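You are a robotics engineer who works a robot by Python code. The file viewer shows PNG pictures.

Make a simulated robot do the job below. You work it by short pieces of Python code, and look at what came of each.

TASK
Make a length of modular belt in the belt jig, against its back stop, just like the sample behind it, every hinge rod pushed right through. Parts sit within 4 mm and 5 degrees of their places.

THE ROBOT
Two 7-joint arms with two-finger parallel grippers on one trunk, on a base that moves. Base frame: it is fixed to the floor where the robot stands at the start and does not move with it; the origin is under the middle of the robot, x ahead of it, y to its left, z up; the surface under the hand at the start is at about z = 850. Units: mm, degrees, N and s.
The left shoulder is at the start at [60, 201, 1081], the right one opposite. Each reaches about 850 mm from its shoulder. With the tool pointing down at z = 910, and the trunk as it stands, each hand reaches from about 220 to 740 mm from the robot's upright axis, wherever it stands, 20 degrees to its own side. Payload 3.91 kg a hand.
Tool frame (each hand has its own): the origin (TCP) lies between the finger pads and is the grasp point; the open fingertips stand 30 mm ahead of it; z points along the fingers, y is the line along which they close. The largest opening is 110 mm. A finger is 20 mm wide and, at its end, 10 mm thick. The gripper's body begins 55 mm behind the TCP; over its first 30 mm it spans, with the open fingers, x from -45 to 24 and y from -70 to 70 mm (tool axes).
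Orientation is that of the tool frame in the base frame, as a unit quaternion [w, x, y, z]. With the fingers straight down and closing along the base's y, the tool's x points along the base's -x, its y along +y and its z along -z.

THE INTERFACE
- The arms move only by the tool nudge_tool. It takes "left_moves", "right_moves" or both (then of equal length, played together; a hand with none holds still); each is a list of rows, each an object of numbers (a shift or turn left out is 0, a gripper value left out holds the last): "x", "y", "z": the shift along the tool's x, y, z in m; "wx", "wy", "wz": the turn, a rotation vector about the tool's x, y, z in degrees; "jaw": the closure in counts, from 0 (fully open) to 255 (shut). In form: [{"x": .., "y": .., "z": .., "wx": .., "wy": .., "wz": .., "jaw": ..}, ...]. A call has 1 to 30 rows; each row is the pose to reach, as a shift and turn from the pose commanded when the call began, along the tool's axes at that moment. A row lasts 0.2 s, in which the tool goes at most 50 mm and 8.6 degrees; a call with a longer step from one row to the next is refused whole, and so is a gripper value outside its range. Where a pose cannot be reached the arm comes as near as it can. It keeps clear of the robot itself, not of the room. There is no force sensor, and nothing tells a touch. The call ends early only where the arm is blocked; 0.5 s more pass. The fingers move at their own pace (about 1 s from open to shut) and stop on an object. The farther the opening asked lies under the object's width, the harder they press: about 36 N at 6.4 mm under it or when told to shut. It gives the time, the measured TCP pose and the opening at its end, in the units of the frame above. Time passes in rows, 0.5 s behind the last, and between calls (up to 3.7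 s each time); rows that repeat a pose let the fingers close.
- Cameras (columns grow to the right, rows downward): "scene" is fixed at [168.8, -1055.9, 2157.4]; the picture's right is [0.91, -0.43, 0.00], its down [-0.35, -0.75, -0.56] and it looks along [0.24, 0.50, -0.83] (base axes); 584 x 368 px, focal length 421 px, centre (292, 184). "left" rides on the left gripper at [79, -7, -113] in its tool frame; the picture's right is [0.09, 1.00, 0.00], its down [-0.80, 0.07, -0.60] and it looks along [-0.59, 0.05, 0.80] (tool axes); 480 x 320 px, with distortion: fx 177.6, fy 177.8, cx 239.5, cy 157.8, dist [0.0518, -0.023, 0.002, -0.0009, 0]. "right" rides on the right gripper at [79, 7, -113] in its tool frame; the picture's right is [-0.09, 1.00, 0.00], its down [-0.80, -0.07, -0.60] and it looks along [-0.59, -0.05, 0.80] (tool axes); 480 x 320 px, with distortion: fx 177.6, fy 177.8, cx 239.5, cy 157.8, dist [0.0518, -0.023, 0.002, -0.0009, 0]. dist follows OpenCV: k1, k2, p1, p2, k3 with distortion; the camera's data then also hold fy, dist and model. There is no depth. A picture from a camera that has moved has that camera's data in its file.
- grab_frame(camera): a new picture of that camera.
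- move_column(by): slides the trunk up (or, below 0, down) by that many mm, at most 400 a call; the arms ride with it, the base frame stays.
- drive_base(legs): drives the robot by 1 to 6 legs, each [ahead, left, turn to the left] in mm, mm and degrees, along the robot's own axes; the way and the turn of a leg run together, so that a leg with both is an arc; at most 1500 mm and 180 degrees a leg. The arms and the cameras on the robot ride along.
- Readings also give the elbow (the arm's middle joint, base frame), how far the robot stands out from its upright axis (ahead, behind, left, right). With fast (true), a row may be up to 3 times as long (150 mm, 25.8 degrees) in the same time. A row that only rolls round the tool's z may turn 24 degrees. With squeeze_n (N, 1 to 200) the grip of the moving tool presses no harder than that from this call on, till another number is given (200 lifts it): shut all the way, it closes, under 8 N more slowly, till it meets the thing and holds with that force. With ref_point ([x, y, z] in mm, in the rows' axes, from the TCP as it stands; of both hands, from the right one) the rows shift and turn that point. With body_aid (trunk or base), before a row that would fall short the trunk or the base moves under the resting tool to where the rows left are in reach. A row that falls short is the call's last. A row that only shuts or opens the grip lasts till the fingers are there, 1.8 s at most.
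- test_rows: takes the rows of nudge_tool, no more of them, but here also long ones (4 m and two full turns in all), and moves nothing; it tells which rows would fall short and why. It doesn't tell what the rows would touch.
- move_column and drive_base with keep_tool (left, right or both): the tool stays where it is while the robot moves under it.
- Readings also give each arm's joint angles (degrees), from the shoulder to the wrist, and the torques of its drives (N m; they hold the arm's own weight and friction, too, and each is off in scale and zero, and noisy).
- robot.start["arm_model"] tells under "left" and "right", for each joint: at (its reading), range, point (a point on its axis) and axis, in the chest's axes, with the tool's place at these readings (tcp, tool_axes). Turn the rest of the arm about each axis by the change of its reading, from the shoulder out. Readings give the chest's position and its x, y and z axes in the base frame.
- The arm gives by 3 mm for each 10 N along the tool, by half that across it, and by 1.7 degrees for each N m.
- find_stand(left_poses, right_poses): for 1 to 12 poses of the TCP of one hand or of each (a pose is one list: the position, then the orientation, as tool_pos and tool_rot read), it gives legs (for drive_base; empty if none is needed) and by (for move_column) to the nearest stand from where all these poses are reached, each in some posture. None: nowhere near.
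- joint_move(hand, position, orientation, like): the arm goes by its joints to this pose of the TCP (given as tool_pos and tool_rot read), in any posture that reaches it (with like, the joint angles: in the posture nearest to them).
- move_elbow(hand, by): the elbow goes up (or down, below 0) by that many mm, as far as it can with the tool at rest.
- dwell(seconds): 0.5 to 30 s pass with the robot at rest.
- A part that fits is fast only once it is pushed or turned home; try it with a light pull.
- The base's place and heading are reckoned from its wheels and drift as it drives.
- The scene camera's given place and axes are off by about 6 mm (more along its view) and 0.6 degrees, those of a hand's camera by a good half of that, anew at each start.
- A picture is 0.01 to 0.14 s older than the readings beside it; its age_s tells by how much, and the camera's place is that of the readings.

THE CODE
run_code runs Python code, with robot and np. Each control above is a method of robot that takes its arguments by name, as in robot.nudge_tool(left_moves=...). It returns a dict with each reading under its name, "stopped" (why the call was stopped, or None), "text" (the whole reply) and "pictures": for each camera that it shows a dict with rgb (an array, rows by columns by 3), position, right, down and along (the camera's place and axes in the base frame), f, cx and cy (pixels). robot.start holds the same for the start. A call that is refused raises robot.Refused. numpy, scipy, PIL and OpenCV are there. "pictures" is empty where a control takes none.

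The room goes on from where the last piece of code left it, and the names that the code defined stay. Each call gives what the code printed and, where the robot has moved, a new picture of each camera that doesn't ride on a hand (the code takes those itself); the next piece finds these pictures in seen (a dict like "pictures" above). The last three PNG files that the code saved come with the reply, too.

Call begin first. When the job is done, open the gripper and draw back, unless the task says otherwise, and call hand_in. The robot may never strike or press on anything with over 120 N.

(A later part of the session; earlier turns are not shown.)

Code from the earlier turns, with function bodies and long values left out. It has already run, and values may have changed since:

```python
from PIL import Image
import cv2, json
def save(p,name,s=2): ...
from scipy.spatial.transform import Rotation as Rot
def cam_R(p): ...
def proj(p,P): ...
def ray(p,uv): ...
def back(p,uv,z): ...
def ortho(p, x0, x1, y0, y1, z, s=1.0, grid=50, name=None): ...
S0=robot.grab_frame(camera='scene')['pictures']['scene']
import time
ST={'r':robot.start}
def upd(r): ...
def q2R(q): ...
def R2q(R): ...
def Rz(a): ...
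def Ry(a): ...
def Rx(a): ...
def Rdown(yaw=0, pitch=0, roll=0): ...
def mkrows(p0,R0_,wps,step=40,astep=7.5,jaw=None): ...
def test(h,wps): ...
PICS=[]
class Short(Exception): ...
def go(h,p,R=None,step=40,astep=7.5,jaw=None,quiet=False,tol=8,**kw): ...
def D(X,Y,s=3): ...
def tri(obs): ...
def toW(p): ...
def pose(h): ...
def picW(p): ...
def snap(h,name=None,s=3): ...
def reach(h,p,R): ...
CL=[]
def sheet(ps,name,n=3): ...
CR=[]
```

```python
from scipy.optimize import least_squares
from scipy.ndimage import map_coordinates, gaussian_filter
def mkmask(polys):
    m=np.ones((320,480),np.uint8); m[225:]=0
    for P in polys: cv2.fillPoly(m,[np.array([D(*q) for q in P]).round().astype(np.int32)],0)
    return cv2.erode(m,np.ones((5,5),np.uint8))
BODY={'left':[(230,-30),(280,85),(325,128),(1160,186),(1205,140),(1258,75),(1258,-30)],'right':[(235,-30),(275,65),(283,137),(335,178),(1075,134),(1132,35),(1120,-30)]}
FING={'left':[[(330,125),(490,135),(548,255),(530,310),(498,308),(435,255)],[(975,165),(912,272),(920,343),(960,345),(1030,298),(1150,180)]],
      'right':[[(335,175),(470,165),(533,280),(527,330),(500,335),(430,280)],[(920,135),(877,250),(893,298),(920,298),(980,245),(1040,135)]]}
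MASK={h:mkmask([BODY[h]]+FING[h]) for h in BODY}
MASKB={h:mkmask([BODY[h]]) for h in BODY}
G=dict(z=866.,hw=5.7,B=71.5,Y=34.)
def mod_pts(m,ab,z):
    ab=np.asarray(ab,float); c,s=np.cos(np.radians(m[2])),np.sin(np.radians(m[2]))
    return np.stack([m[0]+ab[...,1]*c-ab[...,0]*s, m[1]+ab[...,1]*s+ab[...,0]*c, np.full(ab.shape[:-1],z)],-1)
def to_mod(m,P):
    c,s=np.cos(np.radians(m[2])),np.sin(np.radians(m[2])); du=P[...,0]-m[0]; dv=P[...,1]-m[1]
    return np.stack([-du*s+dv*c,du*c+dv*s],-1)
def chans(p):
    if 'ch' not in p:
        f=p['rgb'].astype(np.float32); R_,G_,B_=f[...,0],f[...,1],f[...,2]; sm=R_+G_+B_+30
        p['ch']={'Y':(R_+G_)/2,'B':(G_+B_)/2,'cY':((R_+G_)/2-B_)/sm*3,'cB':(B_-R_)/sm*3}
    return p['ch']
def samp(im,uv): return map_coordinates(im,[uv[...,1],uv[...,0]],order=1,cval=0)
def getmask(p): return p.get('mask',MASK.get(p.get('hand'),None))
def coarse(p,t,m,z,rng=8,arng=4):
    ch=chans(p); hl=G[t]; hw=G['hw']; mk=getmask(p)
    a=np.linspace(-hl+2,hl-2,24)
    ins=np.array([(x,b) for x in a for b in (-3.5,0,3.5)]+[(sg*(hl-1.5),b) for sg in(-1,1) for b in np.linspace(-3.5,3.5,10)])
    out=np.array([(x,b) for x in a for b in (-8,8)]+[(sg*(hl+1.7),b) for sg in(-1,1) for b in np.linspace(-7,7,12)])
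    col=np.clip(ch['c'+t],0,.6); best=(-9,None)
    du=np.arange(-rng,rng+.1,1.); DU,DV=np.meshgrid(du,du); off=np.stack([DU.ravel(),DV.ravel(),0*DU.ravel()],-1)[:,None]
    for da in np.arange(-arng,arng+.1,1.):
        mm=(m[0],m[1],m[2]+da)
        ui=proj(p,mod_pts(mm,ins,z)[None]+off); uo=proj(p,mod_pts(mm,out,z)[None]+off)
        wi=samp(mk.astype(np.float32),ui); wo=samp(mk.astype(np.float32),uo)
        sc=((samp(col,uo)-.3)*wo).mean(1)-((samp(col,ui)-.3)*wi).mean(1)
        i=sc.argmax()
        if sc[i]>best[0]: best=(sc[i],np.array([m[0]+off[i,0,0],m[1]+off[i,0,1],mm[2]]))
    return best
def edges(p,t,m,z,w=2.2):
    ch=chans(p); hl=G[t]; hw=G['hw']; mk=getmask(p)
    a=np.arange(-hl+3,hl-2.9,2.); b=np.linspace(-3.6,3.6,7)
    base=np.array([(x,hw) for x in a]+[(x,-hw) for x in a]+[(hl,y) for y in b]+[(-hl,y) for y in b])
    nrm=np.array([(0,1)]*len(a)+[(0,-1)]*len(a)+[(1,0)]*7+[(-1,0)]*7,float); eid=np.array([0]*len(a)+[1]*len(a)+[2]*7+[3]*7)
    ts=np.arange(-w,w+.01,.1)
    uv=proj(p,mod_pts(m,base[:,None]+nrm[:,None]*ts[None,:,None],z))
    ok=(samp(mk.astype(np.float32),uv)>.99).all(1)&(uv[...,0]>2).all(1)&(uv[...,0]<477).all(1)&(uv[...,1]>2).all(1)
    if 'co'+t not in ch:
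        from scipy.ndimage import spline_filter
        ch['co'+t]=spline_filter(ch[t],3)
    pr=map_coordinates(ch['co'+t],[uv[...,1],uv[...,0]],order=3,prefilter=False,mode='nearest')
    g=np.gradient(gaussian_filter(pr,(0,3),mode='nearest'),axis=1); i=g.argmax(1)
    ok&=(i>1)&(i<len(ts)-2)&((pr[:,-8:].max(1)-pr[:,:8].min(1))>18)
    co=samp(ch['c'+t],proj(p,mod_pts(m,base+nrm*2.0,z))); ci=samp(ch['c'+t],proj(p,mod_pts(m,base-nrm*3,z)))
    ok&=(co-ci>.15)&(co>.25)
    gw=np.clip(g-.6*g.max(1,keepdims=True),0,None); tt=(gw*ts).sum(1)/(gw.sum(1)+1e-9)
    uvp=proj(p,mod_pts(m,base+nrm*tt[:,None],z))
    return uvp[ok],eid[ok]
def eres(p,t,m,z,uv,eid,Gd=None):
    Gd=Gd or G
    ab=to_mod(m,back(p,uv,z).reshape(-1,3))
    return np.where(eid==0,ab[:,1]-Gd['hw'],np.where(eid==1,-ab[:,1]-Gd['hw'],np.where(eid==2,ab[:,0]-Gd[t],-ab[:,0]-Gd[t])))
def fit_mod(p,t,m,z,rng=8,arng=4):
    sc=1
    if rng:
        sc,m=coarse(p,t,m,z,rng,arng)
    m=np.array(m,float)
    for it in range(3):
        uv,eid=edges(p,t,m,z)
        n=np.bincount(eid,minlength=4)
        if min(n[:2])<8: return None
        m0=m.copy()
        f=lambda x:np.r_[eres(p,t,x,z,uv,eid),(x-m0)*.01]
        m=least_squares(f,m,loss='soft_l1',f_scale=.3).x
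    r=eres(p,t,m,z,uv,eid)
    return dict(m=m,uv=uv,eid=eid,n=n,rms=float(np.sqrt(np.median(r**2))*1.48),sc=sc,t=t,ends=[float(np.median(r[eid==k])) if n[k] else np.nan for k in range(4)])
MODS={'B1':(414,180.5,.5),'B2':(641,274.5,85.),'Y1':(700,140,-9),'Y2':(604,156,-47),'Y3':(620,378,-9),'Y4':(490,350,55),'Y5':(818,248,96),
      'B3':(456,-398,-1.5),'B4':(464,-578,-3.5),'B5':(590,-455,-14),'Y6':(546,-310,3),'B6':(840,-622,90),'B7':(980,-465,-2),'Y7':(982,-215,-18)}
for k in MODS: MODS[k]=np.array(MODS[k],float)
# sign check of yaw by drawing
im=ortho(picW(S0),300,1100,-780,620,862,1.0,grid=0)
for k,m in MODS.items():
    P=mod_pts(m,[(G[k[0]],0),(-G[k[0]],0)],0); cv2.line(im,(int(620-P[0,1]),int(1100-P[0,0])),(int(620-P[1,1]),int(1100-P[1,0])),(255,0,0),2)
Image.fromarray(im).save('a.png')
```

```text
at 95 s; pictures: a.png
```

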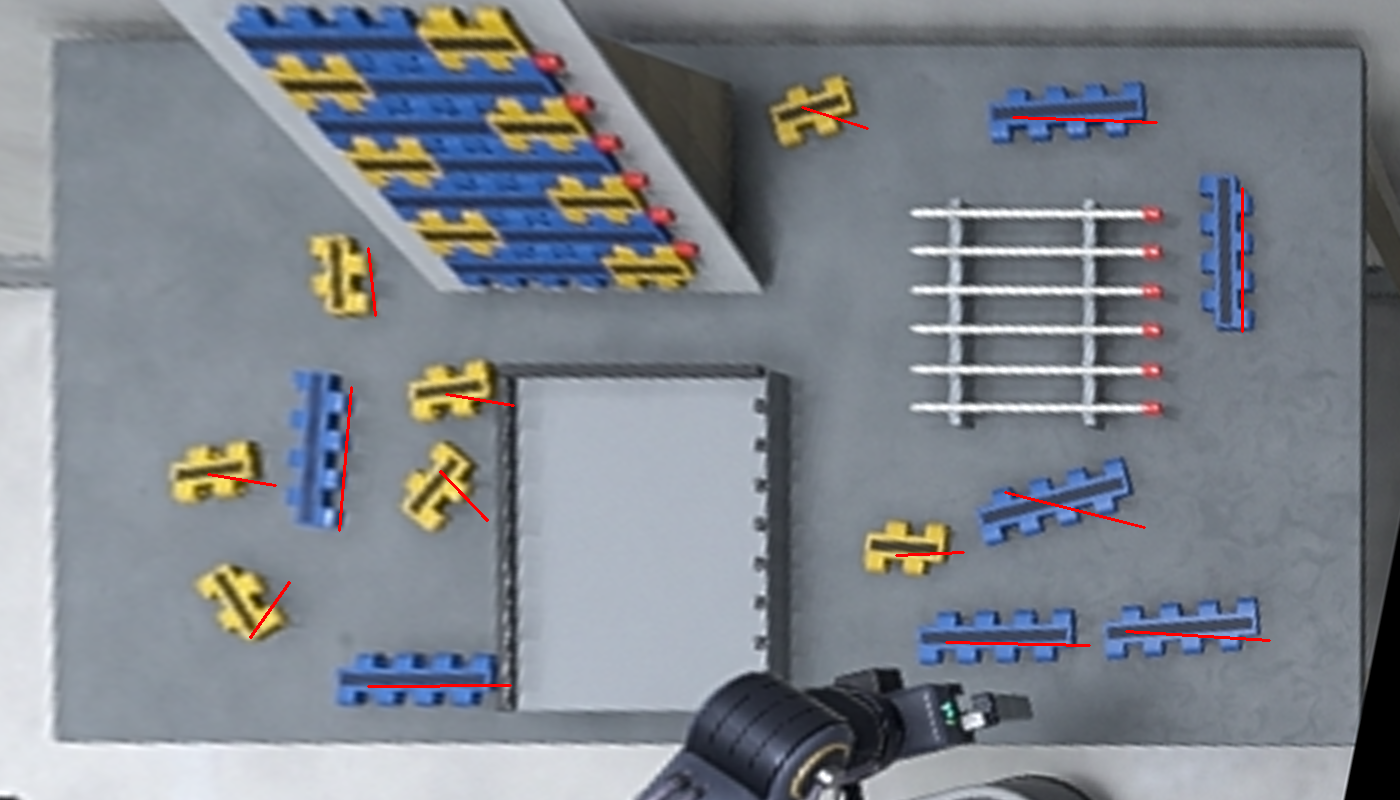

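```python
for k in MODS:
    if k not in('B2','Y5'): MODS[k][2]*=-1
OBS=[]
t0=time.time()
for p in CL+CR:
    for k,m in MODS.items():
        uv=proj(p,mod_pts(m,[(0,0)],866))[0]
        if not(0<uv[0]<480 and 0<uv[1]<200) or np.linalg.norm(p['position']-np.r_[m[:2],866])>360: continue
        f=fit_mod(p,k[0],m,866,rng=12,arng=6)
        if f is None or f['sc']<.1: continue
        f['k']=k; f['p']=p; OBS.append(f)
for k in MODS:
    for f in OBS:
        if f['k']==k: print(k,f['p']['id'],f['m'].round(1),f['n'],round(f['rms'],2),round(f['sc'],2),np.round(f['ends'],2))
print(time.time()-t0)
```

```text
B1 10 [413.8 180.1  -0.5] [69 69  7  7] 0.4 0.37 [0.29 0.27 0.22 0.25]
B1 18 [414.8 183.6  -0.5] [58 57  0  7] 0.57 0.27 [ 0.38  0.4    nan -0.07]
B1 19 [416.  179.5  -0.8] [62 63  0  0] 0.49 0.24 [0.36 0.33  nan  nan]
B2 9 [640.4 275.9  84.9] [56 57  7  0] 0.54 0.19 [ 0.37  0.37 -0.11   nan]
B2 11 [640.9 274.7  84.9] [46 64  7  5] 0.41 0.25 [0.34 0.23 0.1  0.14]
B2 12 [640.6 276.4  84.9] [52 51  0  7] 0.38 0.24 [ 0.25  0.28   nan -0.03]
B2 13 [643.  274.4  84.9] [58 53  0  7] 0.52 0.25 [ 0.32  0.38   nan -0.03]
B2 14 [648.3 272.3  84.7] [69 36  0  7] 0.48 0.3 [ 0.21  0.54   nan -0.01]
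B2 15 [647.2 272.1  85.2] [65 30  7  0] 0.32 0.29 [ 0.18  0.39 -0.01   nan]
B2 16 [643.5 274.2  85. ] [41 46  7  0] 0.4 0.17 [ 0.3   0.26 -0.03   nan]
B2 17 [641.9 279.9  84.9] [69 67  7  7] 0.54 0.33 [0.33 0.39 0.38 0.42]
B2 18 [644.9 281.6  85.3] [37 53  0  7] 0.48 0.26 [ 0.42  0.24   nan -0.01]
B2 19 [643.4 281.4  85. ] [67 69  7  7] 0.49 0.34 [ 0.34  0.33  0.04 -0.03]
B2 20 [640.  275.6  84.8] [69 69  7  0] 0.39 0.21 [0.28 0.27 0.01  nan]
B2 21 [638.4 274.7  85. ] [69 69  0  0] 0.32 0.17 [0.2 0.2 nan nan]
B2 22 [642.2 275.7  84.9] [61 63  7  0] 0.57 0.24 [0.4  0.39 0.02  nan]
Y1 11 [699.3 140.9   7.4] [32 32  7  7] 0.09 0.4 [ 0.03  0.04 -0.01 -0.05]
Y1 12 [698.2 142.8   7.4] [32 32  7  7] 0.28 0.51 [ 0.12  0.17 -0.34 -0.37]
Y1 13 [700.6 140.1   7.8] [26 13  7  0] 0.18 0.4 [ 0.11  0.23 -0.02   nan]
Y1 16 [702.8 139.7   7.7] [24 25  0  7] 0.15 0.35 [ 0.11  0.1    nan -0.01]
Y1 17 [699.4 145.4   7.2] [32 32  7  3] 0.15 0.38 [ 0.02  0.03 -0.12 -0.48]
Y1 19 [700.  147.8   7. ] [27 23  7  0] 0.14 0.31 [-0.07 -0.04  0.07   nan]
Y1 20 [697.3 142.3   7.4] [21 30  4  0] 0.09 0.18 [0.08 0.06 0.01  nan]
Y2 9 [604.8 156.9  49. ] [32 32  7  4] 0.17 0.4 [ 0.11  0.07 -0.19 -0.68]
Y2 11 [605.3 156.   49.4] [32 32  7  7] 0.23 0.51 [ 0.16  0.18 -0.13 -0.1 ]
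Y2 16 [608.  154.8  49.5] [32 32  7  7] 0.26 0.45 [0.2  0.2  0.06 0.06]
Y2 17 [605.3 160.7  49.1] [32 32  7  7] 0.22 0.47 [ 0.13  0.18 -0.18 -0.24]
Y2 18 [607.4 162.4  49.5] [32 32  7  7] 0.27 0.47 [ 0.2   0.19 -0.17 -0.17]
Y2 19 [607.2 162.7  49.2] [21 18  7  0] 0.17 0.32 [ 0.13  0.12 -0.05   nan]
Y2 20 [604.5 157.5  49.4] [32 32  7  0] 0.09 0.43 [0.05 0.03 0.    nan]
Y2 21 [604.7 156.6  49.5] [32 24  7  2] 0.11 0.39 [ 0.03  0.07 -0.1  -0.76]
Y2 22 [606.5 155.9  49.2] [32 32  7  3] 0.16 0.43 [ 0.09  0.11 -0.12 -0.27]
Y3 11 [619.6 373.2   7.8] [32 32  7  7] 0.23 0.47 [ 0.14  0.05 -0.42 -0.42]
Y3 12 [619.4 374.9   7.6] [32 32  7  7] 0.27 0.53 [ 0.16  0.17 -0.38 -0.37]
Y3 13 [621.  373.4   7.6] [32 32  7  7] 0.28 0.5 [ 0.18  0.17 -0.28 -0.26]
Y3 14 [625.1 372.2   7.5] [32 32  7  7] 0.28 0.51 [0.19 0.19 0.12 0.11]
Y3 15 [626.9 370.9   7.5] [27 32  3  7] 0.17 0.43 [ 0.06  0.06 -0.67 -0.13]
Y3 20 [618.5 372.7   8.4] [23 29  4  0] 0.26 0.27 [-0.27 -0.15  0.     nan]
Y4 9 [490.3 351.3 -57.9] [32 32  6  7] 0.27 0.47 [ 0.12  0.16 -0.44 -0.29]
Y4 10 [490.6 351.1 -57.7] [21 32  0  7] 0.17 0.43 [ 0.14  0.07   nan -0.03]
Y4 14 [494.3 348.5 -57.9] [32 32  7  7] 0.3 0.58 [0.19 0.19 0.24 0.22]
Y4 15 [497.6 347.1 -57.8] [32 32  7  7] 0.14 0.44 [ 0.05  0.07 -0.2  -0.21]
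Y4 16 [493.1 349.1 -58.6] [10  9  0  7] 0.13 0.18 [0.08 0.12  nan 0.03]
Y4 20 [490.1 350.4 -58. ] [28 26  7  0] 0.25 0.43 [0.14 0.19 0.02  nan]
Y4 21 [491.  349.5 -58. ] [32 32  0  7] 0.16 0.43 [0.06 0.07  nan 0.  ]
Y4 22 [491.8 351.6 -57.8] [32 32  7  7] 0.32 0.5 [0.24 0.24 0.04 0.01]
Y5 12 [811.2 250.8  93.1] [16 16  7  0] 0.1 0.25 [-0.01 -0.02  0.     nan]
Y5 18 [815.6 256.2  92.7] [32 32  7  7] 0.31 0.5 [ 0.19  0.18 -0.29 -0.32]
B3 23 [ 461.5 -388.4    1.7] [69 68  7  0] 0.14 0.25 [ 0.08  0.08 -0.05   nan]
B3 24 [ 459.5 -389.2    1.5] [68 68  7  0] 0.1 0.32 [0.02 0.01 0.    nan]
B3 27 [ 458.8 -391.8    1.7] [68 68  7  0] 0.19 0.38 [ 0.13  0.13 -0.01   nan]
B3 28 [ 457.9 -388.1    1.6] [51 58  0  7] 0.11 0.32 [ 0.08  0.06   nan -0.01]
B3 29 [ 457.  -391.3    1.3] [68 68  0  7] 0.24 0.26 [ 0.1   0.07   nan -0.03]
B3 30 [ 460.3 -393.     1.6] [67 67  0  0] 0.18 0.31 [0.12 0.12  nan  nan]
B3 32 [ 464.9 -389.6    1.6] [34 33  0  7] 0.15 0.22 [ 0.1   0.1    nan -0.02]
B3 33 [ 463.3 -410.     1.5] [58 58  0  0] 0.14 0.29 [-0.08 -0.06   nan   nan]
B3 34 [ 460.1 -390.3    1.6] [68 50  6  0] 0.1 0.31 [ 0.04  0.07 -0.02   nan]
B4 23 [ 470.4 -565.6    4.3] [68 68  7  0] 0.21 0.33 [ 0.15  0.15 -0.04   nan]
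B4 24 [ 467.9 -564.6    4.1] [67 67  7  0] 0.11 0.35 [0.06 0.08 0.06  nan]
B4 31 [ 472.7 -568.8    4.3] [68 68  7  0] 0.11 0.33 [ 0.08  0.07 -0.     nan]
B4 32 [ 473.9 -570.     4.4] [30 17  7  0] 0.12 0.18 [0.01 0.04 0.    nan]
B4 34 [ 468.8 -567.1    4.2] [68 68  7  0] 0.13 0.36 [0.09 0.09 0.01  nan]
B4 35 [ 469.8 -566.5    4.3] [68 62  7  0] 0.18 0.36 [0.12 0.13 0.01  nan]
B4 36 [ 469.7 -566.3    4.1] [68 68  7  0] 0.14 0.32 [ 0.1   0.09 -0.     nan]
B5 23 [ 594.  -453.    14.8] [63 63  0  0] 0.17 0.24 [-0.01 -0.02   nan   nan]
B5 24 [ 588.  -444.4   14.6] [61 56  7  0] 0.2 0.23 [-0.07 -0.11 -0.01   nan]
B5 25 [ 592.8 -441.9   14.9] [67 67  7  0] 0.08 0.32 [-0.02 -0.01  0.     nan]
B5 26 [ 589.4 -449.2   14.8] [54 66  7  0] 0.16 0.24 [-0.08 -0.06  0.02   nan]
B5 27 [ 588.3 -443.8   15. ] [64 59  0  7] 0.18 0.25 [0.   0.01  nan 0.01]
B5 28 [ 587.6 -448.1   15.1] [67 67  7  0] 0.1 0.31 [-0.01 -0.02  0.     nan]
B5 29 [ 586.  -446.7   15.1] [67 68  0  7] 0.11 0.27 [-0.01 -0.01   nan  0.  ]
B5 30 [ 591.  -445.3   14.9] [67 67  5  0] 0.12 0.26 [0.03 0.04 0.02  nan]
B5 31 [ 593.7 -447.4   14.8] [68 68  7  0] 0.09 0.26 [0.02 0.   0.01  nan]
B5 32 [ 593.8 -444.6   14.9] [67 68  0  7] 0.18 0.33 [ 0.09  0.09   nan -0.  ]
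B5 33 [ 592.6 -445.7   14.8] [44 68  7  0] 0.17 0.24 [ 0.07  0.03 -0.01   nan]
B5 34 [ 590.5 -449.9   14.8] [66 65  0  0] 0.25 0.2 [-0.15 -0.13   nan   nan]
B5 35 [ 591.6 -444.3   14.9] [68 68  5  0] 0.12 0.26 [ 0.    0.01 -0.02   nan]
B5 36 [ 591.7 -448.1   14.6] [66 66  0  0] 0.16 0.25 [ 0.03 -0.01   nan   nan]
Y6 23 [ 546.3 -302.1   -3.7] [31 31  7  0] 0.23 0.39 [-0.16 -0.16  0.01   nan]
Y6 25 [ 548.1 -298.5   -3.7] [31 31  0  7] 0.11 0.35 [-0.08 -0.08   nan -0.  ]
Y6 26 [ 544.5 -304.9   -3.8] [25 21  0  7] 0.15 0.38 [-0.09 -0.11   nan -0.01]
Y6 27 [ 543.8 -306.4   -3.5] [19 32  4  0] 0.21 0.32 [-0.22 -0.12 -0.02   nan]
Y6 28 [ 542.5 -304.1   -3.8] [22 24  0  7] 0.35 0.29 [-0.28 -0.24   nan -0.03]
Y6 29 [ 541.5 -313.5   -3.7] [30 29  0  0] 0.38 0.26 [-0.23 -0.29   nan   nan]
Y6 34 [ 544.4 -304.6   -4. ] [32 32  5  0] 0.31 0.36 [-0.22 -0.23 -0.03   nan]
Y6 35 [ 546.  -301.8   -3.8] [32 32  3  0] 0.17 0.37 [-0.12 -0.11 -0.     nan]
Y6 36 [ 546.3 -303.6   -4. ] [32 32  7  0] 0.13 0.42 [-0.09 -0.08  0.02   nan]
25.51195192337036
at 95 s; pictures: none, as the robot has not moved
```

```python
def corr(p,d,e=None):
    # d: [t(3) in cam axes, rotvec(3) deg in cam axes]
    q=dict(p); R=cam_R(p.get('raw',p)); pos=p.get('raw',p)['position']
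    d=np.asarray(d,float)+(0 if e is None else e)
    q['position']=pos+R.T@d[:3]
    R2=Rot.from_rotvec(d[3:],degrees=True).as_matrix().T@R
    q['right'],q['down'],q['along']=R2
    q['raw']=p.get('raw',{k:p[k] for k in('position','right','down','along')})
    return q
from scipy.sparse import lil_matrix
def bundle(OBS,sp=1.,sa=.15,init=None):
    keys=sorted({f['k'] for f in OBS}); ids=sorted({f['p']['id'] for f in OBS})
    x0=np.r_[np.zeros(12),866,71.5,34,5.8,5.8,5.8,5.8,np.concatenate([MODS[k] for k in keys]),np.zeros(6*len(ids))]
    o1=19;o2=o1+3*len(keys)
    def fun(x):
        rs=[]
        for f in OBS:
            p=f['p']; h=0 if p['hand']=='left' else 1; j=ids.index(p['id']); i=keys.index(f['k'])
            q=corr(p,x[6*h:6*h+6],x[o2+6*j:o2+6*j+6])
            Gd=dict(hw=x[15+2*h+(f['t']=='Y')],B=x[13],Y=x[14])
            r=eres(q,f['t'],x[o1+3*i:o1+3*i+3],x[12],f['uv'],f['eid'],Gd)
            rs.append(r/np.where(f['eid']<2,.6,.4))
        rs.append((x[o2:].reshape(-1,6)/np.r_[[sp]*3,[sa]*3]).ravel())
        rs.append(x[:12]/np.tile(np.r_[[5]*3,[.6]*3],2))
        return np.concatenate(rs)
    n=len(fun(x0)); Sp=lil_matrix((n,len(x0)),dtype=int); a=0
    for f in OBS:
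        p=f['p']; h=0 if p['hand']=='left' else 1; j=ids.index(p['id']); i=keys.index(f['k']); b=a+len(f['eid'])
        Sp[a:b,6*h:6*h+6]=1; Sp[a:b,12:19]=1; Sp[a:b,o1+3*i:o1+3*i+3]=1; Sp[a:b,o2+6*j:o2+6*j+6]=1; a=b
    for i in range(6*len(ids)): Sp[a+i,o2+i]=1
    a+=6*len(ids)
    for i in range(12): Sp[a+i,i]=1
    from scipy.optimize._numdiff import approx_derivative, group_columns
    grp=group_columns(Sp.tocsc())
    x=x0.copy()
    for it in range(6):
        r=fun(x); J=approx_derivative(fun,x,method='2-point',abs_step=1e-4,sparsity=(Sp.tocsc(),grp)).toarray()
        w=1/np.sqrt(1+(r/1.)**2); w[-(6*len(ids)+12):]=1
        H=J.T@(J*w[:,None]); dx=np.linalg.solve(H+1e-6*np.eye(len(x)),-J.T@(w*r)); x+=dx
    sd=np.sqrt(np.diag(np.linalg.inv(H+1e-6*np.eye(len(x)))))
    return dict(x=x,sd=sd,keys=keys,ids=ids,mods={k:x[o1+3*i:o1+3*i+3] for i,k in enumerate(keys)},e={k:x[o2+6*j:o2+6*j+6] for j,k in enumerate(ids)},rms=np.median(abs(r)))
np.set_printoptions(suppress=True,linewidth=160)
t0=time.time()
BA=bundle(OBS); print(BA['x'][:19].round(2),BA['sd'][:19].round(2),BA['rms'],time.time()-t0)
print({k:v.round(1) for k,v in BA['mods'].items()})
```

```text
[  0.43   0.71   4.69  -0.35   0.08   0.2   -2.22   0.64  -6.28  -0.51  -0.4    0.32 865.16  71.44  33.53   5.99   5.78   5.92   5.72] [0.42 0.87 1.02 0.06 0.11 0.14 0.61 0.84 1.13 0.07 0.17 0.18 1.09 0.22 0.11 0.02 0.02 0.02 0.03] 0.13971549490646348 9.749815464019775
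{'B1': array([419.1, 181.7,  -0.8]), 'B2': array([645.2, 277. ,  84.9]), 'B3': array([ 459.6, -389.5,    1.1]), 'B4': array([ 466.8, -571.1,    3.7]), 'B5': array([ 592.5, -447.3,   14.4]), 'Y1': array([702.2, 143.9,   7.2]), 'Y2': array([608.8, 159.1,  49.2]), 'Y3': array([624.3, 375.2,   7.5]), 'Y4': array([495.9, 352. , -57.8]), 'Y5': array([815.3, 251.2,  92.7]), 'Y6': array([ 547.7, -302.1,   -4.3])}
at 95 s; pictures: none, as the robot has not moved
```

```python
def redetect(BA,pics):
    x=BA['x']; G.update(z=x[12],B=x[13],Y=x[14],hw=5.85); out=[]
    for k,v in BA['mods'].items(): MODS[k]=v.copy()
    for p in pics:
        h=0 if p['hand']=='left' else 1
        q=corr(p,x[6*h:6*h+6],BA['e'].get(p['id'])); q['ch']=chans(p)
        for k,m in MODS.items():
            if k not in BA['mods']: continue
            uv=proj(q,mod_pts(m,[(0,0)],G['z']))[0]
            if not(0<uv[0]<480 and 0<uv[1]<200) or np.linalg.norm(p['position']-np.r_[m[:2],866])>340: continue
            f=fit_mod(q,k[0],m,G['z'],rng=0)
            if f is None or np.linalg.norm(f['m'][:2]-m[:2])>2.5: continue
            f['k']=k; f['p']=p; out.append(f)
    return out
for it in range(2):
    OBS=redetect(BA,CL+CR); BA=bundle(OBS); print(len(OBS),sum((f['n']>0).all() for f in OBS),BA['x'][:19].round(2),BA['sd'][:19].round(2),BA['rms'])
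print({k:v.round(1) for k,v in BA['mods'].items()})
for p in CL+CR:
    e=BA['e'].get(p['id']); 
    if e is None: continue
    R=cam_R(p); sg=-1 if p['hand']=='left' else 1
    off=p['tp']+p['tR']@np.array([79,7*sg,-113])-p['position']
    print(p['id'],(R.T@e[:3]).round(2),(R.T@e[3:]).round(2),'tcp-based minus cam',off.round(2))
```

```text
83 48 [  0.5    0.71   4.81  -0.35   0.1    0.17  -2.06   0.65  -6.39  -0.52  -0.41   0.23 865.11  71.4   33.51   5.98   5.78   5.93   5.73] [0.43 0.86 1.01 0.07 0.12 0.14 0.51 0.82 1.11 0.06 0.13 0.16 1.08 0.22 0.1  0.02 0.02 0.02 0.03] 0.1391691591406848
83 50 [  0.52   0.69   4.84  -0.35   0.11   0.14  -2.07   0.6   -6.33  -0.52  -0.41   0.24 865.06  71.4   33.51   5.98   5.78   5.93   5.73] [0.43 0.86 1.01 0.07 0.11 0.14 0.51 0.82 1.1  0.06 0.13 0.16 1.07 0.22 0.1  0.02 0.02 0.02 0.03] 0.1388534781665681
{'B1': array([419.3, 181.6,  -0.7]), 'B2': array([645.2, 277.1,  85. ]), 'B3': array([ 459.5, -389.6,    1.2]), 'B4': array([ 467. , -571.2,    3.7]), 'B5': array([ 592.6, -447.3,   14.5]), 'Y1': array([702.3, 144.2,   7.3]), 'Y2': array([609. , 159.3,  49.3]), 'Y3': array([624.2, 375.3,   7.5]), 'Y4': array([495.8, 351.9, -57.8]), 'Y5': array([815.2, 251.6,  92.7]), 'Y6': array([ 547.6, -302.1,   -4.3])}
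9 [ 0.38  0.09 -0.7 ] [-0.01 -0.09 -0.01] tcp-based minus cam [-0.23  0.51 -0.1 ]
10 [0.94 0.12 1.59] [-0.08 -0.05 -0.02] tcp-based minus cam [0.33 1.09 0.36]
11 [-0.1   1.22  0.14] [ 0.12 -0.04 -0.08] tcp-based minus cam [-0.19  1.43 -0.26]
12 [-0.12 -0.14  0.95] [-0.07 -0.01 -0.03] tcp-based minus cam [0.28 0.2  0.63]
13 [-0.05 -0.58  0.51] [-0.11  0.01 -0.04] tcp-based minus cam [-0.38 -1.   -0.4 ]
14 [-0.   -0.3  -1.41] [-0.05 -0.02  0.06] tcp-based minus cam [ 1.15  1.48 -1.08]
15 [ 0.11  0.31 -0.28] [-0.01  0.07  0.12] tcp-based minus cam [-0.93  0.1  -0.73]
16 [ 0.35 -0.16 -0.1 ] [ 0.03  0.01 -0.06] tcp-based minus cam [ 0.2   0.05 -0.43]
17 [-0.48 -0.54 -0.45] [-0.02  0.01  0.1 ] tcp-based minus cam [-0.88  0.29 -1.12]
18 [-0.23 -0.19 -0.45] [ 0.04  0.04 -0.04] tcp-based minus cam [ 0.78  1.75 -0.67]
19 [ 0.08  0.14 -0.1 ] [0.08 0.01 0.05] tcp-based minus cam [-0.86  1.33 -1.07]
20 [-0.62 -0.28 -0.09] [ 0.02 -0.09 -0.01] tcp-based minus cam [-0.16  0.46 -0.37]
21 [ 0.23 -0.18  0.84] [ 0.07  0.03 -0.02] tcp-based minus cam [ 1.09 -0.33  1.41]
22 [-0.49  0.47 -1.07] [-0.    0.02 -0.01] tcp-based minus cam [-1.56  1.92 -0.76]
23 [-1.18 -0.82  0.37] [ 0.02  0.   -0.08] tcp-based minus cam [ 0.   -1.73  0.99]
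24 [ 0.44 -0.09  0.16] [-0.01 -0.08  0.06] tcp-based minus cam [-0.49 -0.98  0.1 ]
25 [-0.19 -0.08  1.16] [-0.09 -0.02 -0.05] tcp-based minus cam [ 0.35 -0.41  0.4 ]
26 [ 0.53 -0.13  0.4 ] [ 0.05 -0.05 -0.06] tcp-based minus cam [-0.31 -1.89  1.48]
27 [ 0.26 -0.01 -1.71] [ 0.04  0.03 -0.07] tcp-based minus cam [ 0.07 -0.63 -1.88]
28 [0.25 0.37 0.24] [-0.04 -0.09 -0.01] tcp-based minus cam [ 0.1  -0.23 -0.15]
29 [ 0.49  0.68 -0.16] [ 0.1  -0.04  0.11] tcp-based minus cam [ 1.12 -1.61  0.04]
30 [-1.18 -0.87  0.08] [-0.13  0.06 -0.05] tcp-based minus cam [-2.47 -0.84 -0.43]
31 [0.19 0.98 0.19] [ 0.08 -0.08 -0.03] tcp-based minus cam [ 0.09  0.08 -1.55]
32 [-0.59 -0.03 -0.28] [ 0.14 -0.01  0.05] tcp-based minus cam [-1.34  0.27  1.07]
33 [ 0.81 -0.6   0.6 ] [ 0.   -0.04  0.11] tcp-based minus cam [ 0.27 -0.99  0.31]
34 [ 0.65  0.58 -0.02] [-0.    0.02  0.03] tcp-based minus cam [ 0.88 -0.12  0.78]
35 [-0.16 -0.7  -0.04] [-0.01 -0.07  0.03] tcp-based minus cam [-0.07 -1.46  0.86]
36 [-0.33  0.73 -0.37] [-0.07 -0.04 -0.06] tcp-based minus cam [-0.71  0.64 -0.29]
at 95 s; pictures: none, as the robot has not moved
```

```python
HE={'left':BA['x'][:6].copy(),'right':BA['x'][6:12].copy()}
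G.update(z=BA['x'][12],B=BA['x'][13],Y=BA['x'][14],hw=5.85)
def avgR(Rs,w=None): return Rot.from_matrix(np.array(Rs)).mean(weights=w).as_matrix()
NOM={}
for h,ps in(('left',CL),('right',CR)):
    NOM[h]=(np.mean([p['tR'].T@(p['position']-p['tp']) for p in ps],0), avgR([cam_R(p)@p['tR'] for p in ps]))
    print(h,NOM[h][0])
CMD={h:pose(h) for h in('left','right')}
def fuse(h,p,R,g):
    p0,R0_=CMD[h]; CMD[h]=(p0+g*(p-p0), R0_@Rot.from_rotvec(g*Rot.from_matrix(R0_.T@R).as_rotvec()).as_matrix())
def path(h,wps,step=40,astep=7.5,jaw=None,quiet=True,tol=8,gain=None,hold=0,**kw):
    p0,R0_=CMD[h]
    wps=[(np.asarray(p,float),R) for p,R in wps]
    rows=mkrows(p0,R0_,wps,step,astep,jaw); rows+= [dict(rows[-1])]*hold
    if len(rows)>30:
        if len(wps)>1:
            path(h,wps[:1],step,astep,jaw,True,tol,gain,0,**kw); return path(h,wps[1:],step,astep,jaw,quiet,tol,gain,hold,**kw)
        p,R=wps[0]; rv=Rot.from_matrix(R0_.T@R).as_rotvec()
        path(h,[((p0+p)/2,R0_@Rot.from_rotvec(rv/2).as_matrix())],step,astep,jaw,True,tol,gain,0,**kw)
        return path(h,wps,step,astep,jaw,quiet,tol,gain,hold,**kw)
    p,R=wps[-1]
    r=upd(robot.nudge_tool(**{h+'_moves':rows},**kw))
    p1,R1=pose(h); e=p1-p; er=Rot.from_matrix(R1@R.T).as_rotvec(degrees=True); ea=np.linalg.norm(er)
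    CMD[h]=(p,R)
    if r['stopped'] or not quiet: print(h,'at',p1.round(1),'err',e.round(1),er.round(2),'w',r[h+'_gripper_width'],'stop',r['stopped'])
    if r['stopped'] or np.linalg.norm(e)>tol or ea>3:
        CMD[h]=(p1,R1); print(r['text']); raise Short(str(e))
    if gain is None: gain=.4 if np.linalg.norm(p-p0)>60 else 0
    if gain: fuse(h,p1,R1,gain)
    return r
def go(h,p,R=None,**kw): return path(h,[(p,CMD[h][1] if R is None else R)],**kw)
def rel(h,d,**kw): return go(h,CMD[h][0]+np.asarray(d,float),**kw)
def test(h,wps):
    p0,R0_=CMD[h]; rows=mkrows(p0,R0_,wps,step=150,astep=30)
    return robot.test_rows(**{h+'_moves':rows})['text']
def snap(h,name=None,s=3):
    r=robot.grab_frame(camera=h); p=picW(r['pictures'][h])
    if h!='scene':
        p['tp'],p['tR']=pose(h); p['hand']=h; p['cmd']=CMD[h]; p['w']=ST['r'][h+'_gripper_width']
        # average the camera's reading with the tool's
        Rc=avgR([cam_R(p),NOM[h][1]@p['tR'].T]); p['position']=(p['position']+p['tp']+p['tR']@NOM[h][0])/2
        p['right'],p['down'],p['along']=Rc
        p=corr(p,HE[h])
    p['id']=len(PICS); PICS.append(p)
    if name:
        im=Image.fromarray(p['rgb'])
        if h!='scene': im=im.crop((0,0,480,230)).rotate(180)
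        im.resize((im.width*s,im.height*s),Image.BICUBIC).save(name)
    return p
def pert(p,e):
    q=dict(p); q['position']=p['position']+e[:3]
    q['right'],q['down'],q['along']=cam_R(p)@Rot.from_rotvec(e[3:],degrees=True).as_matrix().T
    return q
def tool_of(p):
    h=p['hand']; d=HE[h]
    R=Rot.from_rotvec(d[3:],degrees=True).as_matrix()@cam_R(p); pos=p['position']-R.T@d[:3]
    tR=R.T@NOM[h][1]; return pos-tR@NOM[h][0],tR
def resect(p,known,z,sp=.6,sa=.06):
    fs=[]; chans(p)
    for k,m in known.items():
        uv=proj(p,mod_pts(m,[(0,0)],z))[0]
        if not(-20<uv[0]<500 and -20<uv[1]<200): continue
        f=fit_mod(p,k[0],m,z,rng=3,arng=0)
        if f is not None: f['m0']=m; fs.append(f)
    fun=lambda e:np.concatenate([eres(pert(p,e),f['t'],f['m0'],z,f['uv'],f['eid'])/.6 for f in fs]+[e/np.r_[[sp]*3,[sa]*3]])
    e=least_squares(fun,np.zeros(6)).x
    return pert(p,e),e,len(fs)
kn={k:MODS[k] for k in('B3','B4','B5','Y6')}
go('right',[550,-400,960],Rdown(0,0))
for d in [(0,0,0),(1,0,0),(1,0,0),(1,0,0),(-1,0,0),(-1,0,0),(-1,0,0),(0,1,0),(0,1,0),(0,-1,0),(0,-1,0),(0,0,1),(0,0,1),(0,0,-1),(0,0,-1),(20,0,0),(-20,0,0),(0,20,0),(0,-20,0)]:
    rel('right',d); p=snap('right'); q,e,n=resect(p,kn,G['z'],1,.1); tp,tR=tool_of(q)
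    print(d,n,'true-cmd',(tp-CMD['right'][0]).round(2),Rot.from_matrix(tR@CMD['right'][1].T).as_rotvec(degrees=True).round(2),'read-cmd',(p['tp']-CMD['right'][0]).round(2))
```

```text
left [  78.75884549   -7.40260279 -113.24670172]
right [  78.73589386    7.53367651 -112.8902614 ]
(0, 0, 0) 4 true-cmd [-1.5   0.16 -0.98] [-0.11 -0.13  0.07] read-cmd [-0.63 -0.42 -2.1 ]
(1, 0, 0) 4 true-cmd [-1.01  0.03 -0.18] [-0.15 -0.17  0.06] read-cmd [-0.51  1.3  -0.3 ]
(1, 0, 0) 4 true-cmd [-2.34 -0.01  0.38] [-0.16 -0.15  0.09] read-cmd [-2.41  0.77  0.1 ]
(1, 0, 0) 4 true-cmd [-2.73 -1.03  0.93] [-0.16 -0.17  0.09] read-cmd [-2.3 -0.4  0.6]
(-1, 0, 0) 4 true-cmd [-1.65 -1.21  0.85] [-0.15 -0.12  0.07] read-cmd [-1.39 -0.42  0.5 ]
(-1, 0, 0) 4 true-cmd [-1.61 -0.87  1.01] [-0.17 -0.08  0.07] read-cmd [-0.39  0.4   1.5 ]
(-1, 0, 0) 4 true-cmd [-1.79 -0.12  0.51] [-0.15 -0.11  0.06] read-cmd [-1.33  1.16  0.6 ]
(0, 1, 0) 4 true-cmd [-1.81 -1.11  0.56] [-0.16 -0.12  0.07] read-cmd [-1.21  0.09  0.7 ]
(0, 1, 0) 4 true-cmd [-1.59 -0.77 -0.04] [-0.17 -0.11  0.07] read-cmd [-1.42 -0.03 -0.6 ]
(0, -1, 0) 4 true-cmd [-1.7   0.26  0.62] [-0.15 -0.15  0.09] read-cmd [-1.66  0.7   0.3 ]
(0, -1, 0) 4 true-cmd [-2.34 -0.1   0.42] [-0.15 -0.1   0.09] read-cmd [-2.42  0.17  0.4 ]
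(0, 0, 1) 4 true-cmd [-2.18 -0.16 -0.13] [-0.16 -0.11  0.07] read-cmd [-2.32  0.2  -0.5 ]
(0, 0, 1) 4 true-cmd [-2.48 -0.63 -0.31] [-0.15 -0.17  0.1 ] read-cmd [-2.84 -1.06 -0.7 ]
(0, 0, -1) 4 true-cmd [-2.33 -0.78  1.05] [-0.14 -0.12  0.06] read-cmd [-1.84  0.32  0.9 ]
(0, 0, -1) 4 true-cmd [-2.48 -0.29  0.33] [-0.15 -0.09  0.07] read-cmd [-2.43 -0.65  0.4 ]
(20, 0, 0) 3 true-cmd [-2.05 -0.74  0.2 ] [-0.13 -0.12  0.08] read-cmd [-2.78 -0.56 -0.4 ]
(-20, 0, 0) 4 true-cmd [-3.32  0.78 -0.18] [-0.21 -0.22  0.03] read-cmd [-2.73  1.02 -0.3 ]
(0, 20, 0) 4 true-cmd [-1.48 -1.37 -0.07] [-0.2  -0.13  0.06] read-cmd [-0.62 -0.75  0.  ]
(0, -20, 0) 4 true-cmd [-1.57 -2.12  0.07] [-0.07 -0.07  0.08] read-cmd [-0.08 -2.24 -0.6 ]
at 105 s; pictures: scene
```

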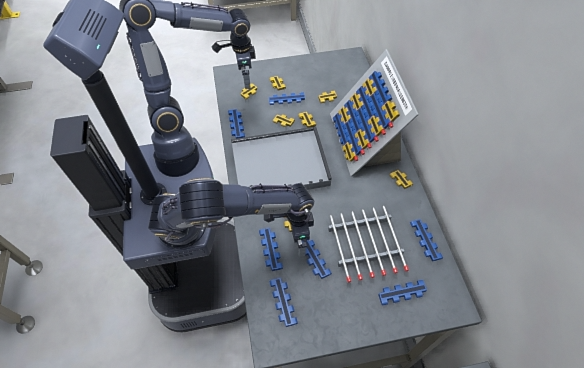

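```python
go('right',[500,-430,1050],Rdown(0,0))
JL=[]
for pp,RR in [([500,100,1060],Rdown(0,0)),([690,40,975],Rdown(0,0)),([600,60,970],Rdown(0,0)),([470,40,970],Rdown(0,0)),([640,-60,980],Rdown(0,15)),([640,10,975],Rdown(60,10))]:
    ok,t=reach('left',pp,RR)
    if not ok: print('skip',pp,t); continue
    go('left',pp,RR); JL.append(snap('left'))
sheet(JL,'a.png',2)
Image.open('a.png').resize((1440,900),Image.BICUBIC).save('a.png')
ortho(JL[1],560,760,-130,190,888,4,grid=10,name='b.png');
```

```text
at 115 s; pictures: scene, a.png, b.png
```

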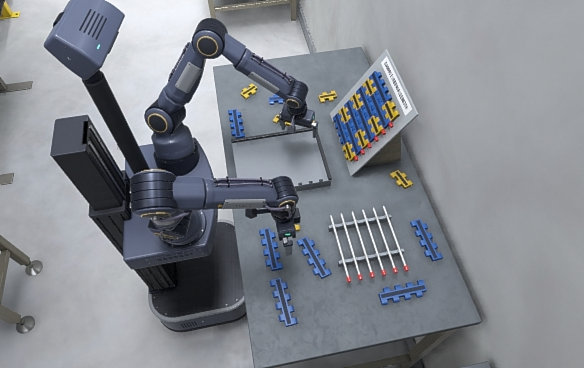

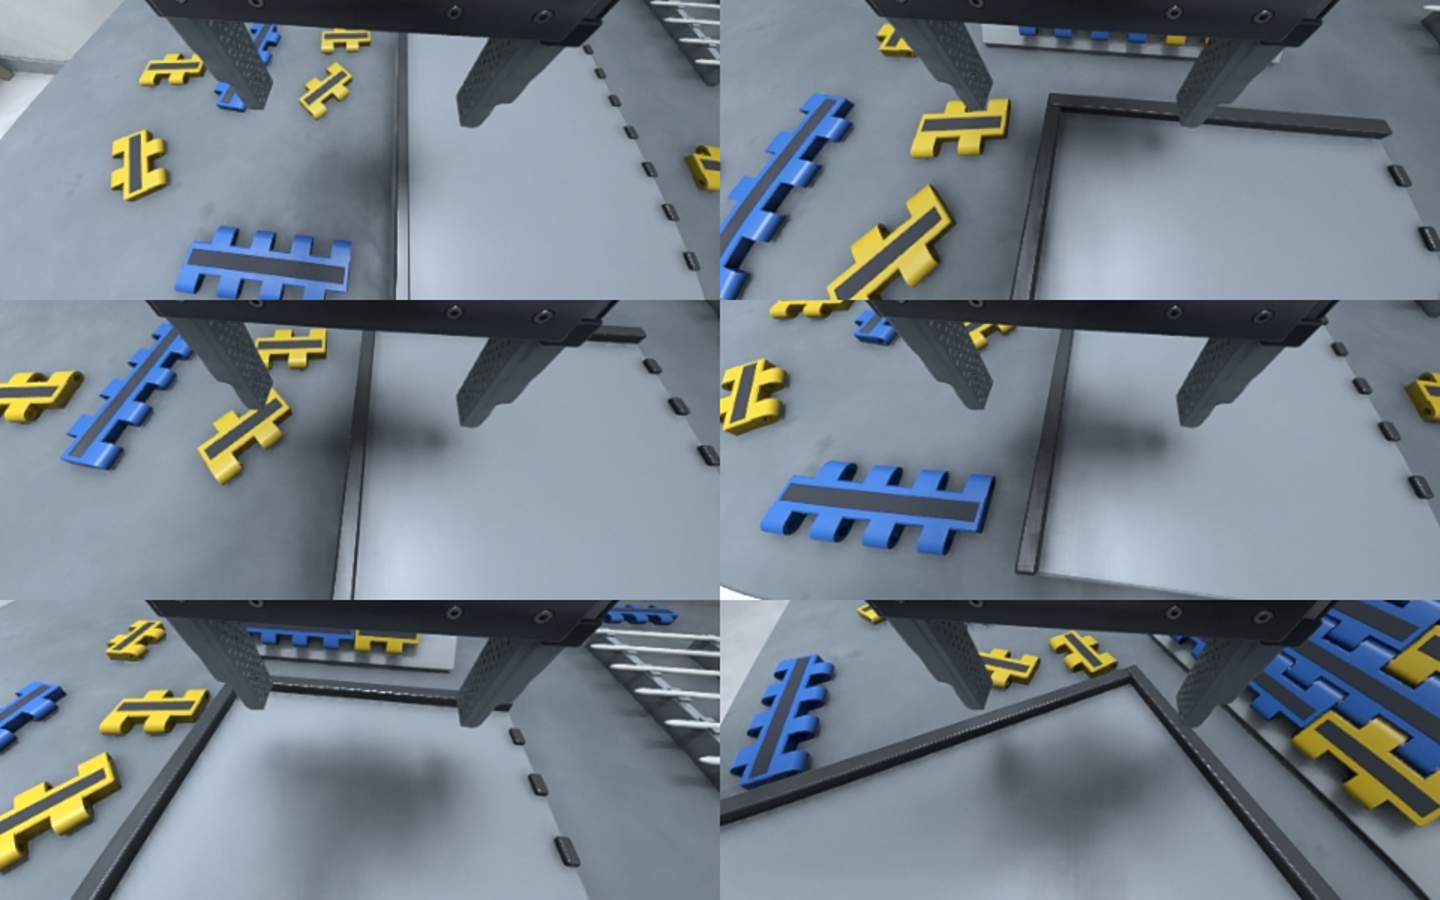

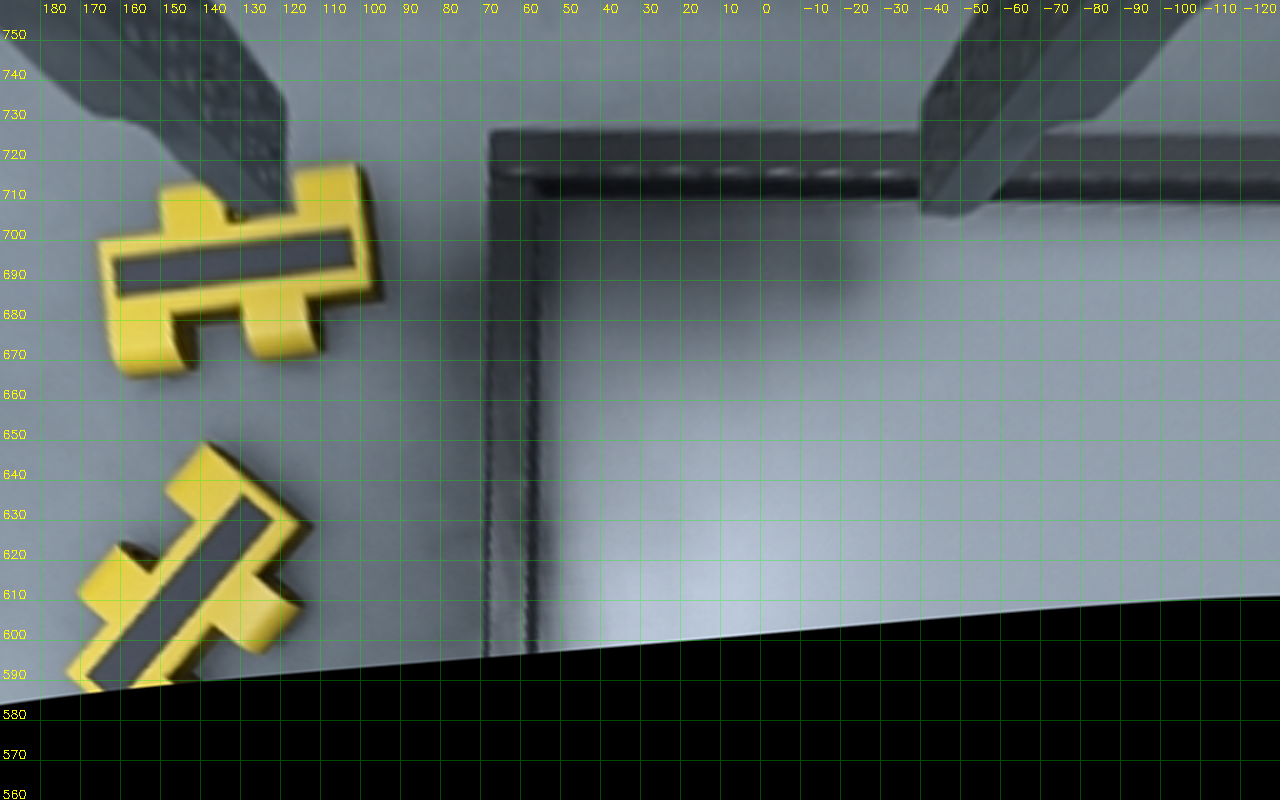

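```python
go('left',[500,200,1080],Rdown(0,0))
JR=[]
for pp,RR in [([550,-430,1000],Rdown(60,10)),([550,-290,915],Rdown(90,40)),([560,-200,965],Rdown(90,15)),([640,-150,965],Rdown(90,0)),([500,-150,965],Rdown(90,0)),([690,-170,965],Rdown(0,0)),([540,-170,965],Rdown(0,0))]:
    ok,t=reach('right',pp,RR)
    if not ok: print('skip',pp,t); continue
    go('right',pp,RR); JR.append(snap('right'))
sheet(JR[1:],'a.png',2)
Image.open('a.png').resize((1440,900),Image.BICUBIC).save('a.png')
def crop(p,u0,u1,v0,v1,s,name):
    im=Image.fromarray(p['rgb'][v0:v1,u0:u1]).rotate(180); im.resize((im.width*s,im.height*s),Image.BICUBIC).save(name)
crop(JR[1],130,350,0,150,6,'b.png')
```

```text
at 130 s; pictures: scene, a.png, b.png
```

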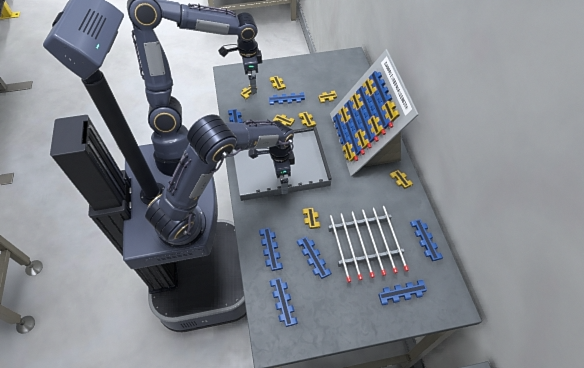

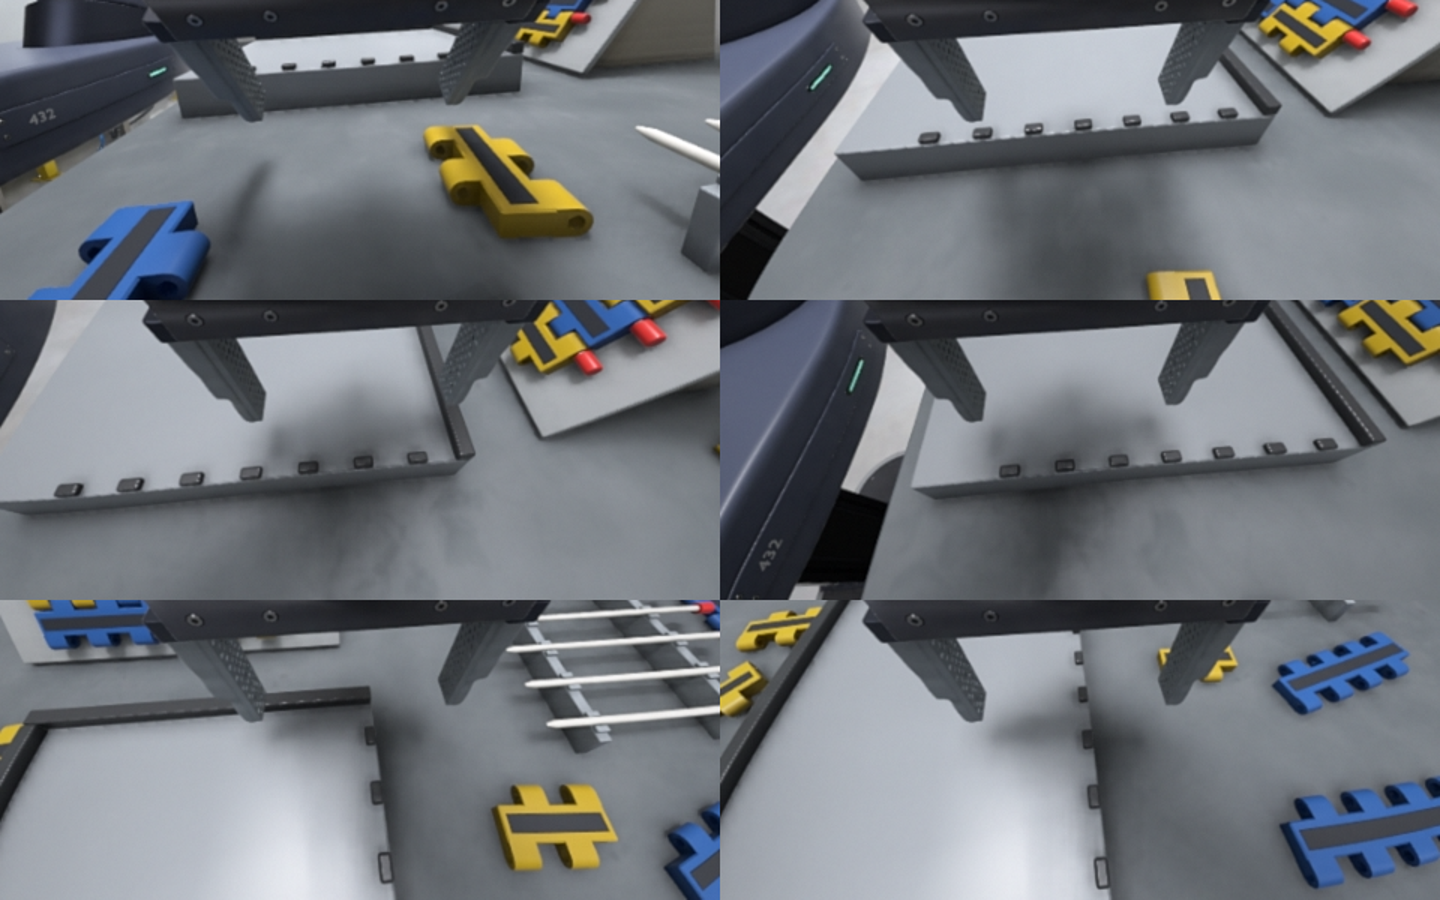

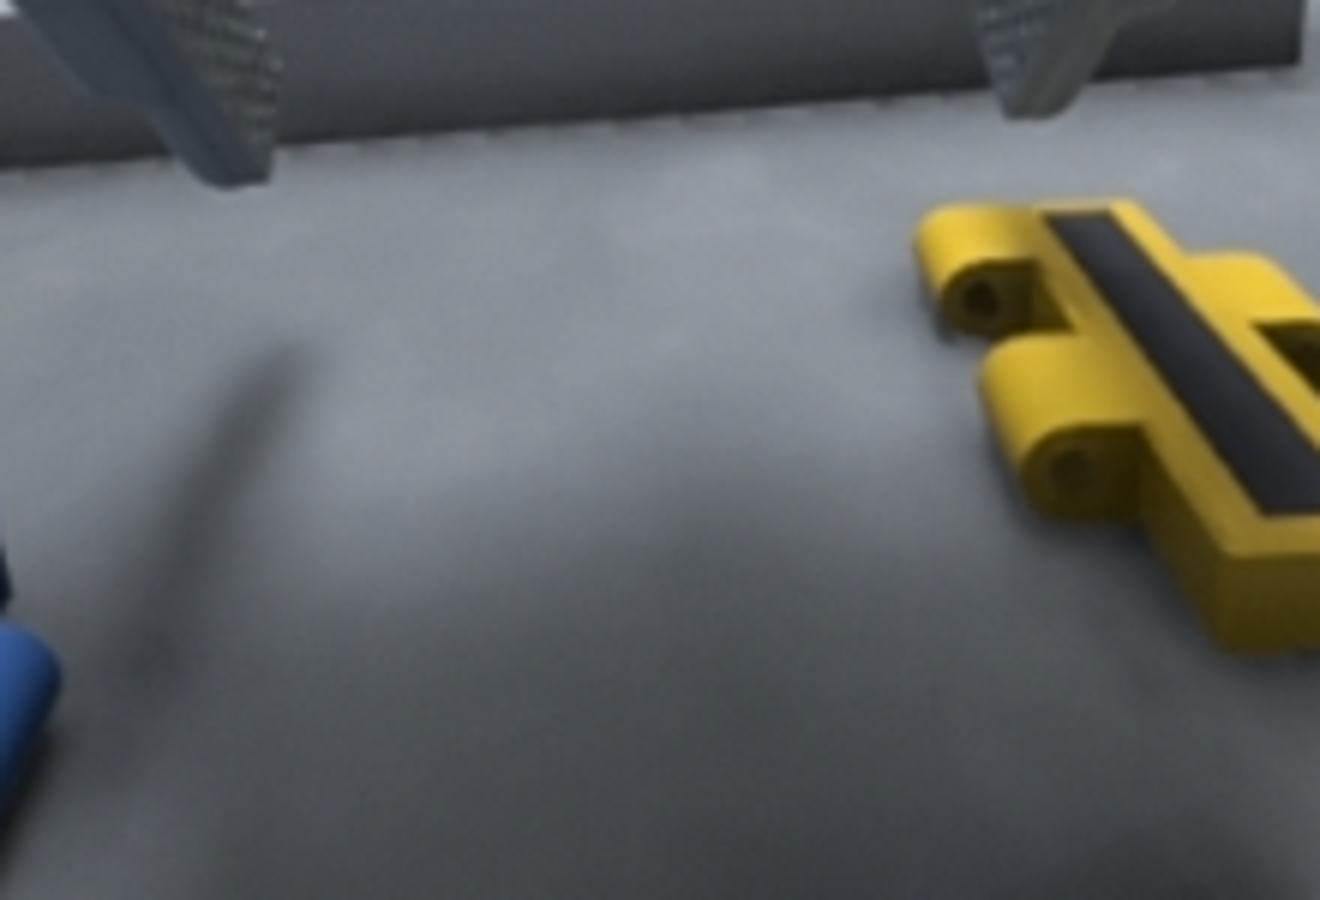

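```python
for p in JR: print(p['id'],p['tp'].round(1),p['position'].round(1),p['age_s'])
print(ST['r']['text'])
ims=[ortho(p,420,720,-520,-150,865,2,grid=50) for p in [PICS[55],JR[0],JR[1],JR[5]]]
Image.fromarray(np.vstack([np.hstack(ims[:2]),np.hstack(ims[2:])])).save('a.png')
S=snap('scene','b.png')
```

```text
62 [ 547.8 -430.6 1001. ] [ 492.5 -514.6 1102.5] 0.088
63 [ 548.3 -290.6  913.5] [ 543.6 -428.9  951.8] 0.081
64 [ 561.2 -199.9  964.2] [ 554.5 -308.6 1057.4] 0.077
65 [ 639.4 -152.8  964.5] [ 633.2 -233.6 1082.8] 0.088
66 [ 501.4 -149.3  967.4] [ 494.5 -231.5 1085.4] 0.1
67 [ 689.3 -169.5  964.3] [ 608.3 -163.5 1083.3] 0.106
68 [ 540.5 -169.6  965. ] [ 457.7 -163.6 1082.7] 0.084
time: 130.2
left_tool_pos: [534.4, 77.1, 1081.8]
left_tool_rot: [-0.002, 0.12, 0.993, 0.001]
left_gripper_width: 110.1
left_joint angles: [1.6, 3.9, -8.2, 104.4, -20.6, 69.6, -2.9]
left_joint torques: [-2.15, -6.1, 2.64, -6.16, -0.05, -0.02, 0.08]
left_elbow: [246.4, 130.5, 1398.9]
right_tool_pos: [484.4, -293.6, 965.0]
right_tool_rot: [0.001, 0.12, 0.993, -0.001]
right_gripper_width: 109.9
right_joint angles: [-33.7, 36.9, -8.3, 104.3, -17.2, 49.4, 39.0]
right_joint torques: [-5.46, -11.21, 2.63, -4.15, -0.07, 0.08, 0.06]
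right_elbow: [266.1, -396.6, 1372.9]
right joints allow a turn about the tool's z of: [200.0, -240.0]
trunk travel left (down, up): [-525.0, 65.0]
robot x, y, heading: [89.0, -158.5, -13.5]
stands out: [472.0, 287.0, 404.0, 297.0]
chest position: [91.3, -157.4, 1079.9]
chest axes: [[0.9709, -0.2393, -0.0014], [0.2393, 0.9709, -0.0007], [0.0015, 0.0003, 1.0]]
at 130 s; pictures: a.png, b.png
```

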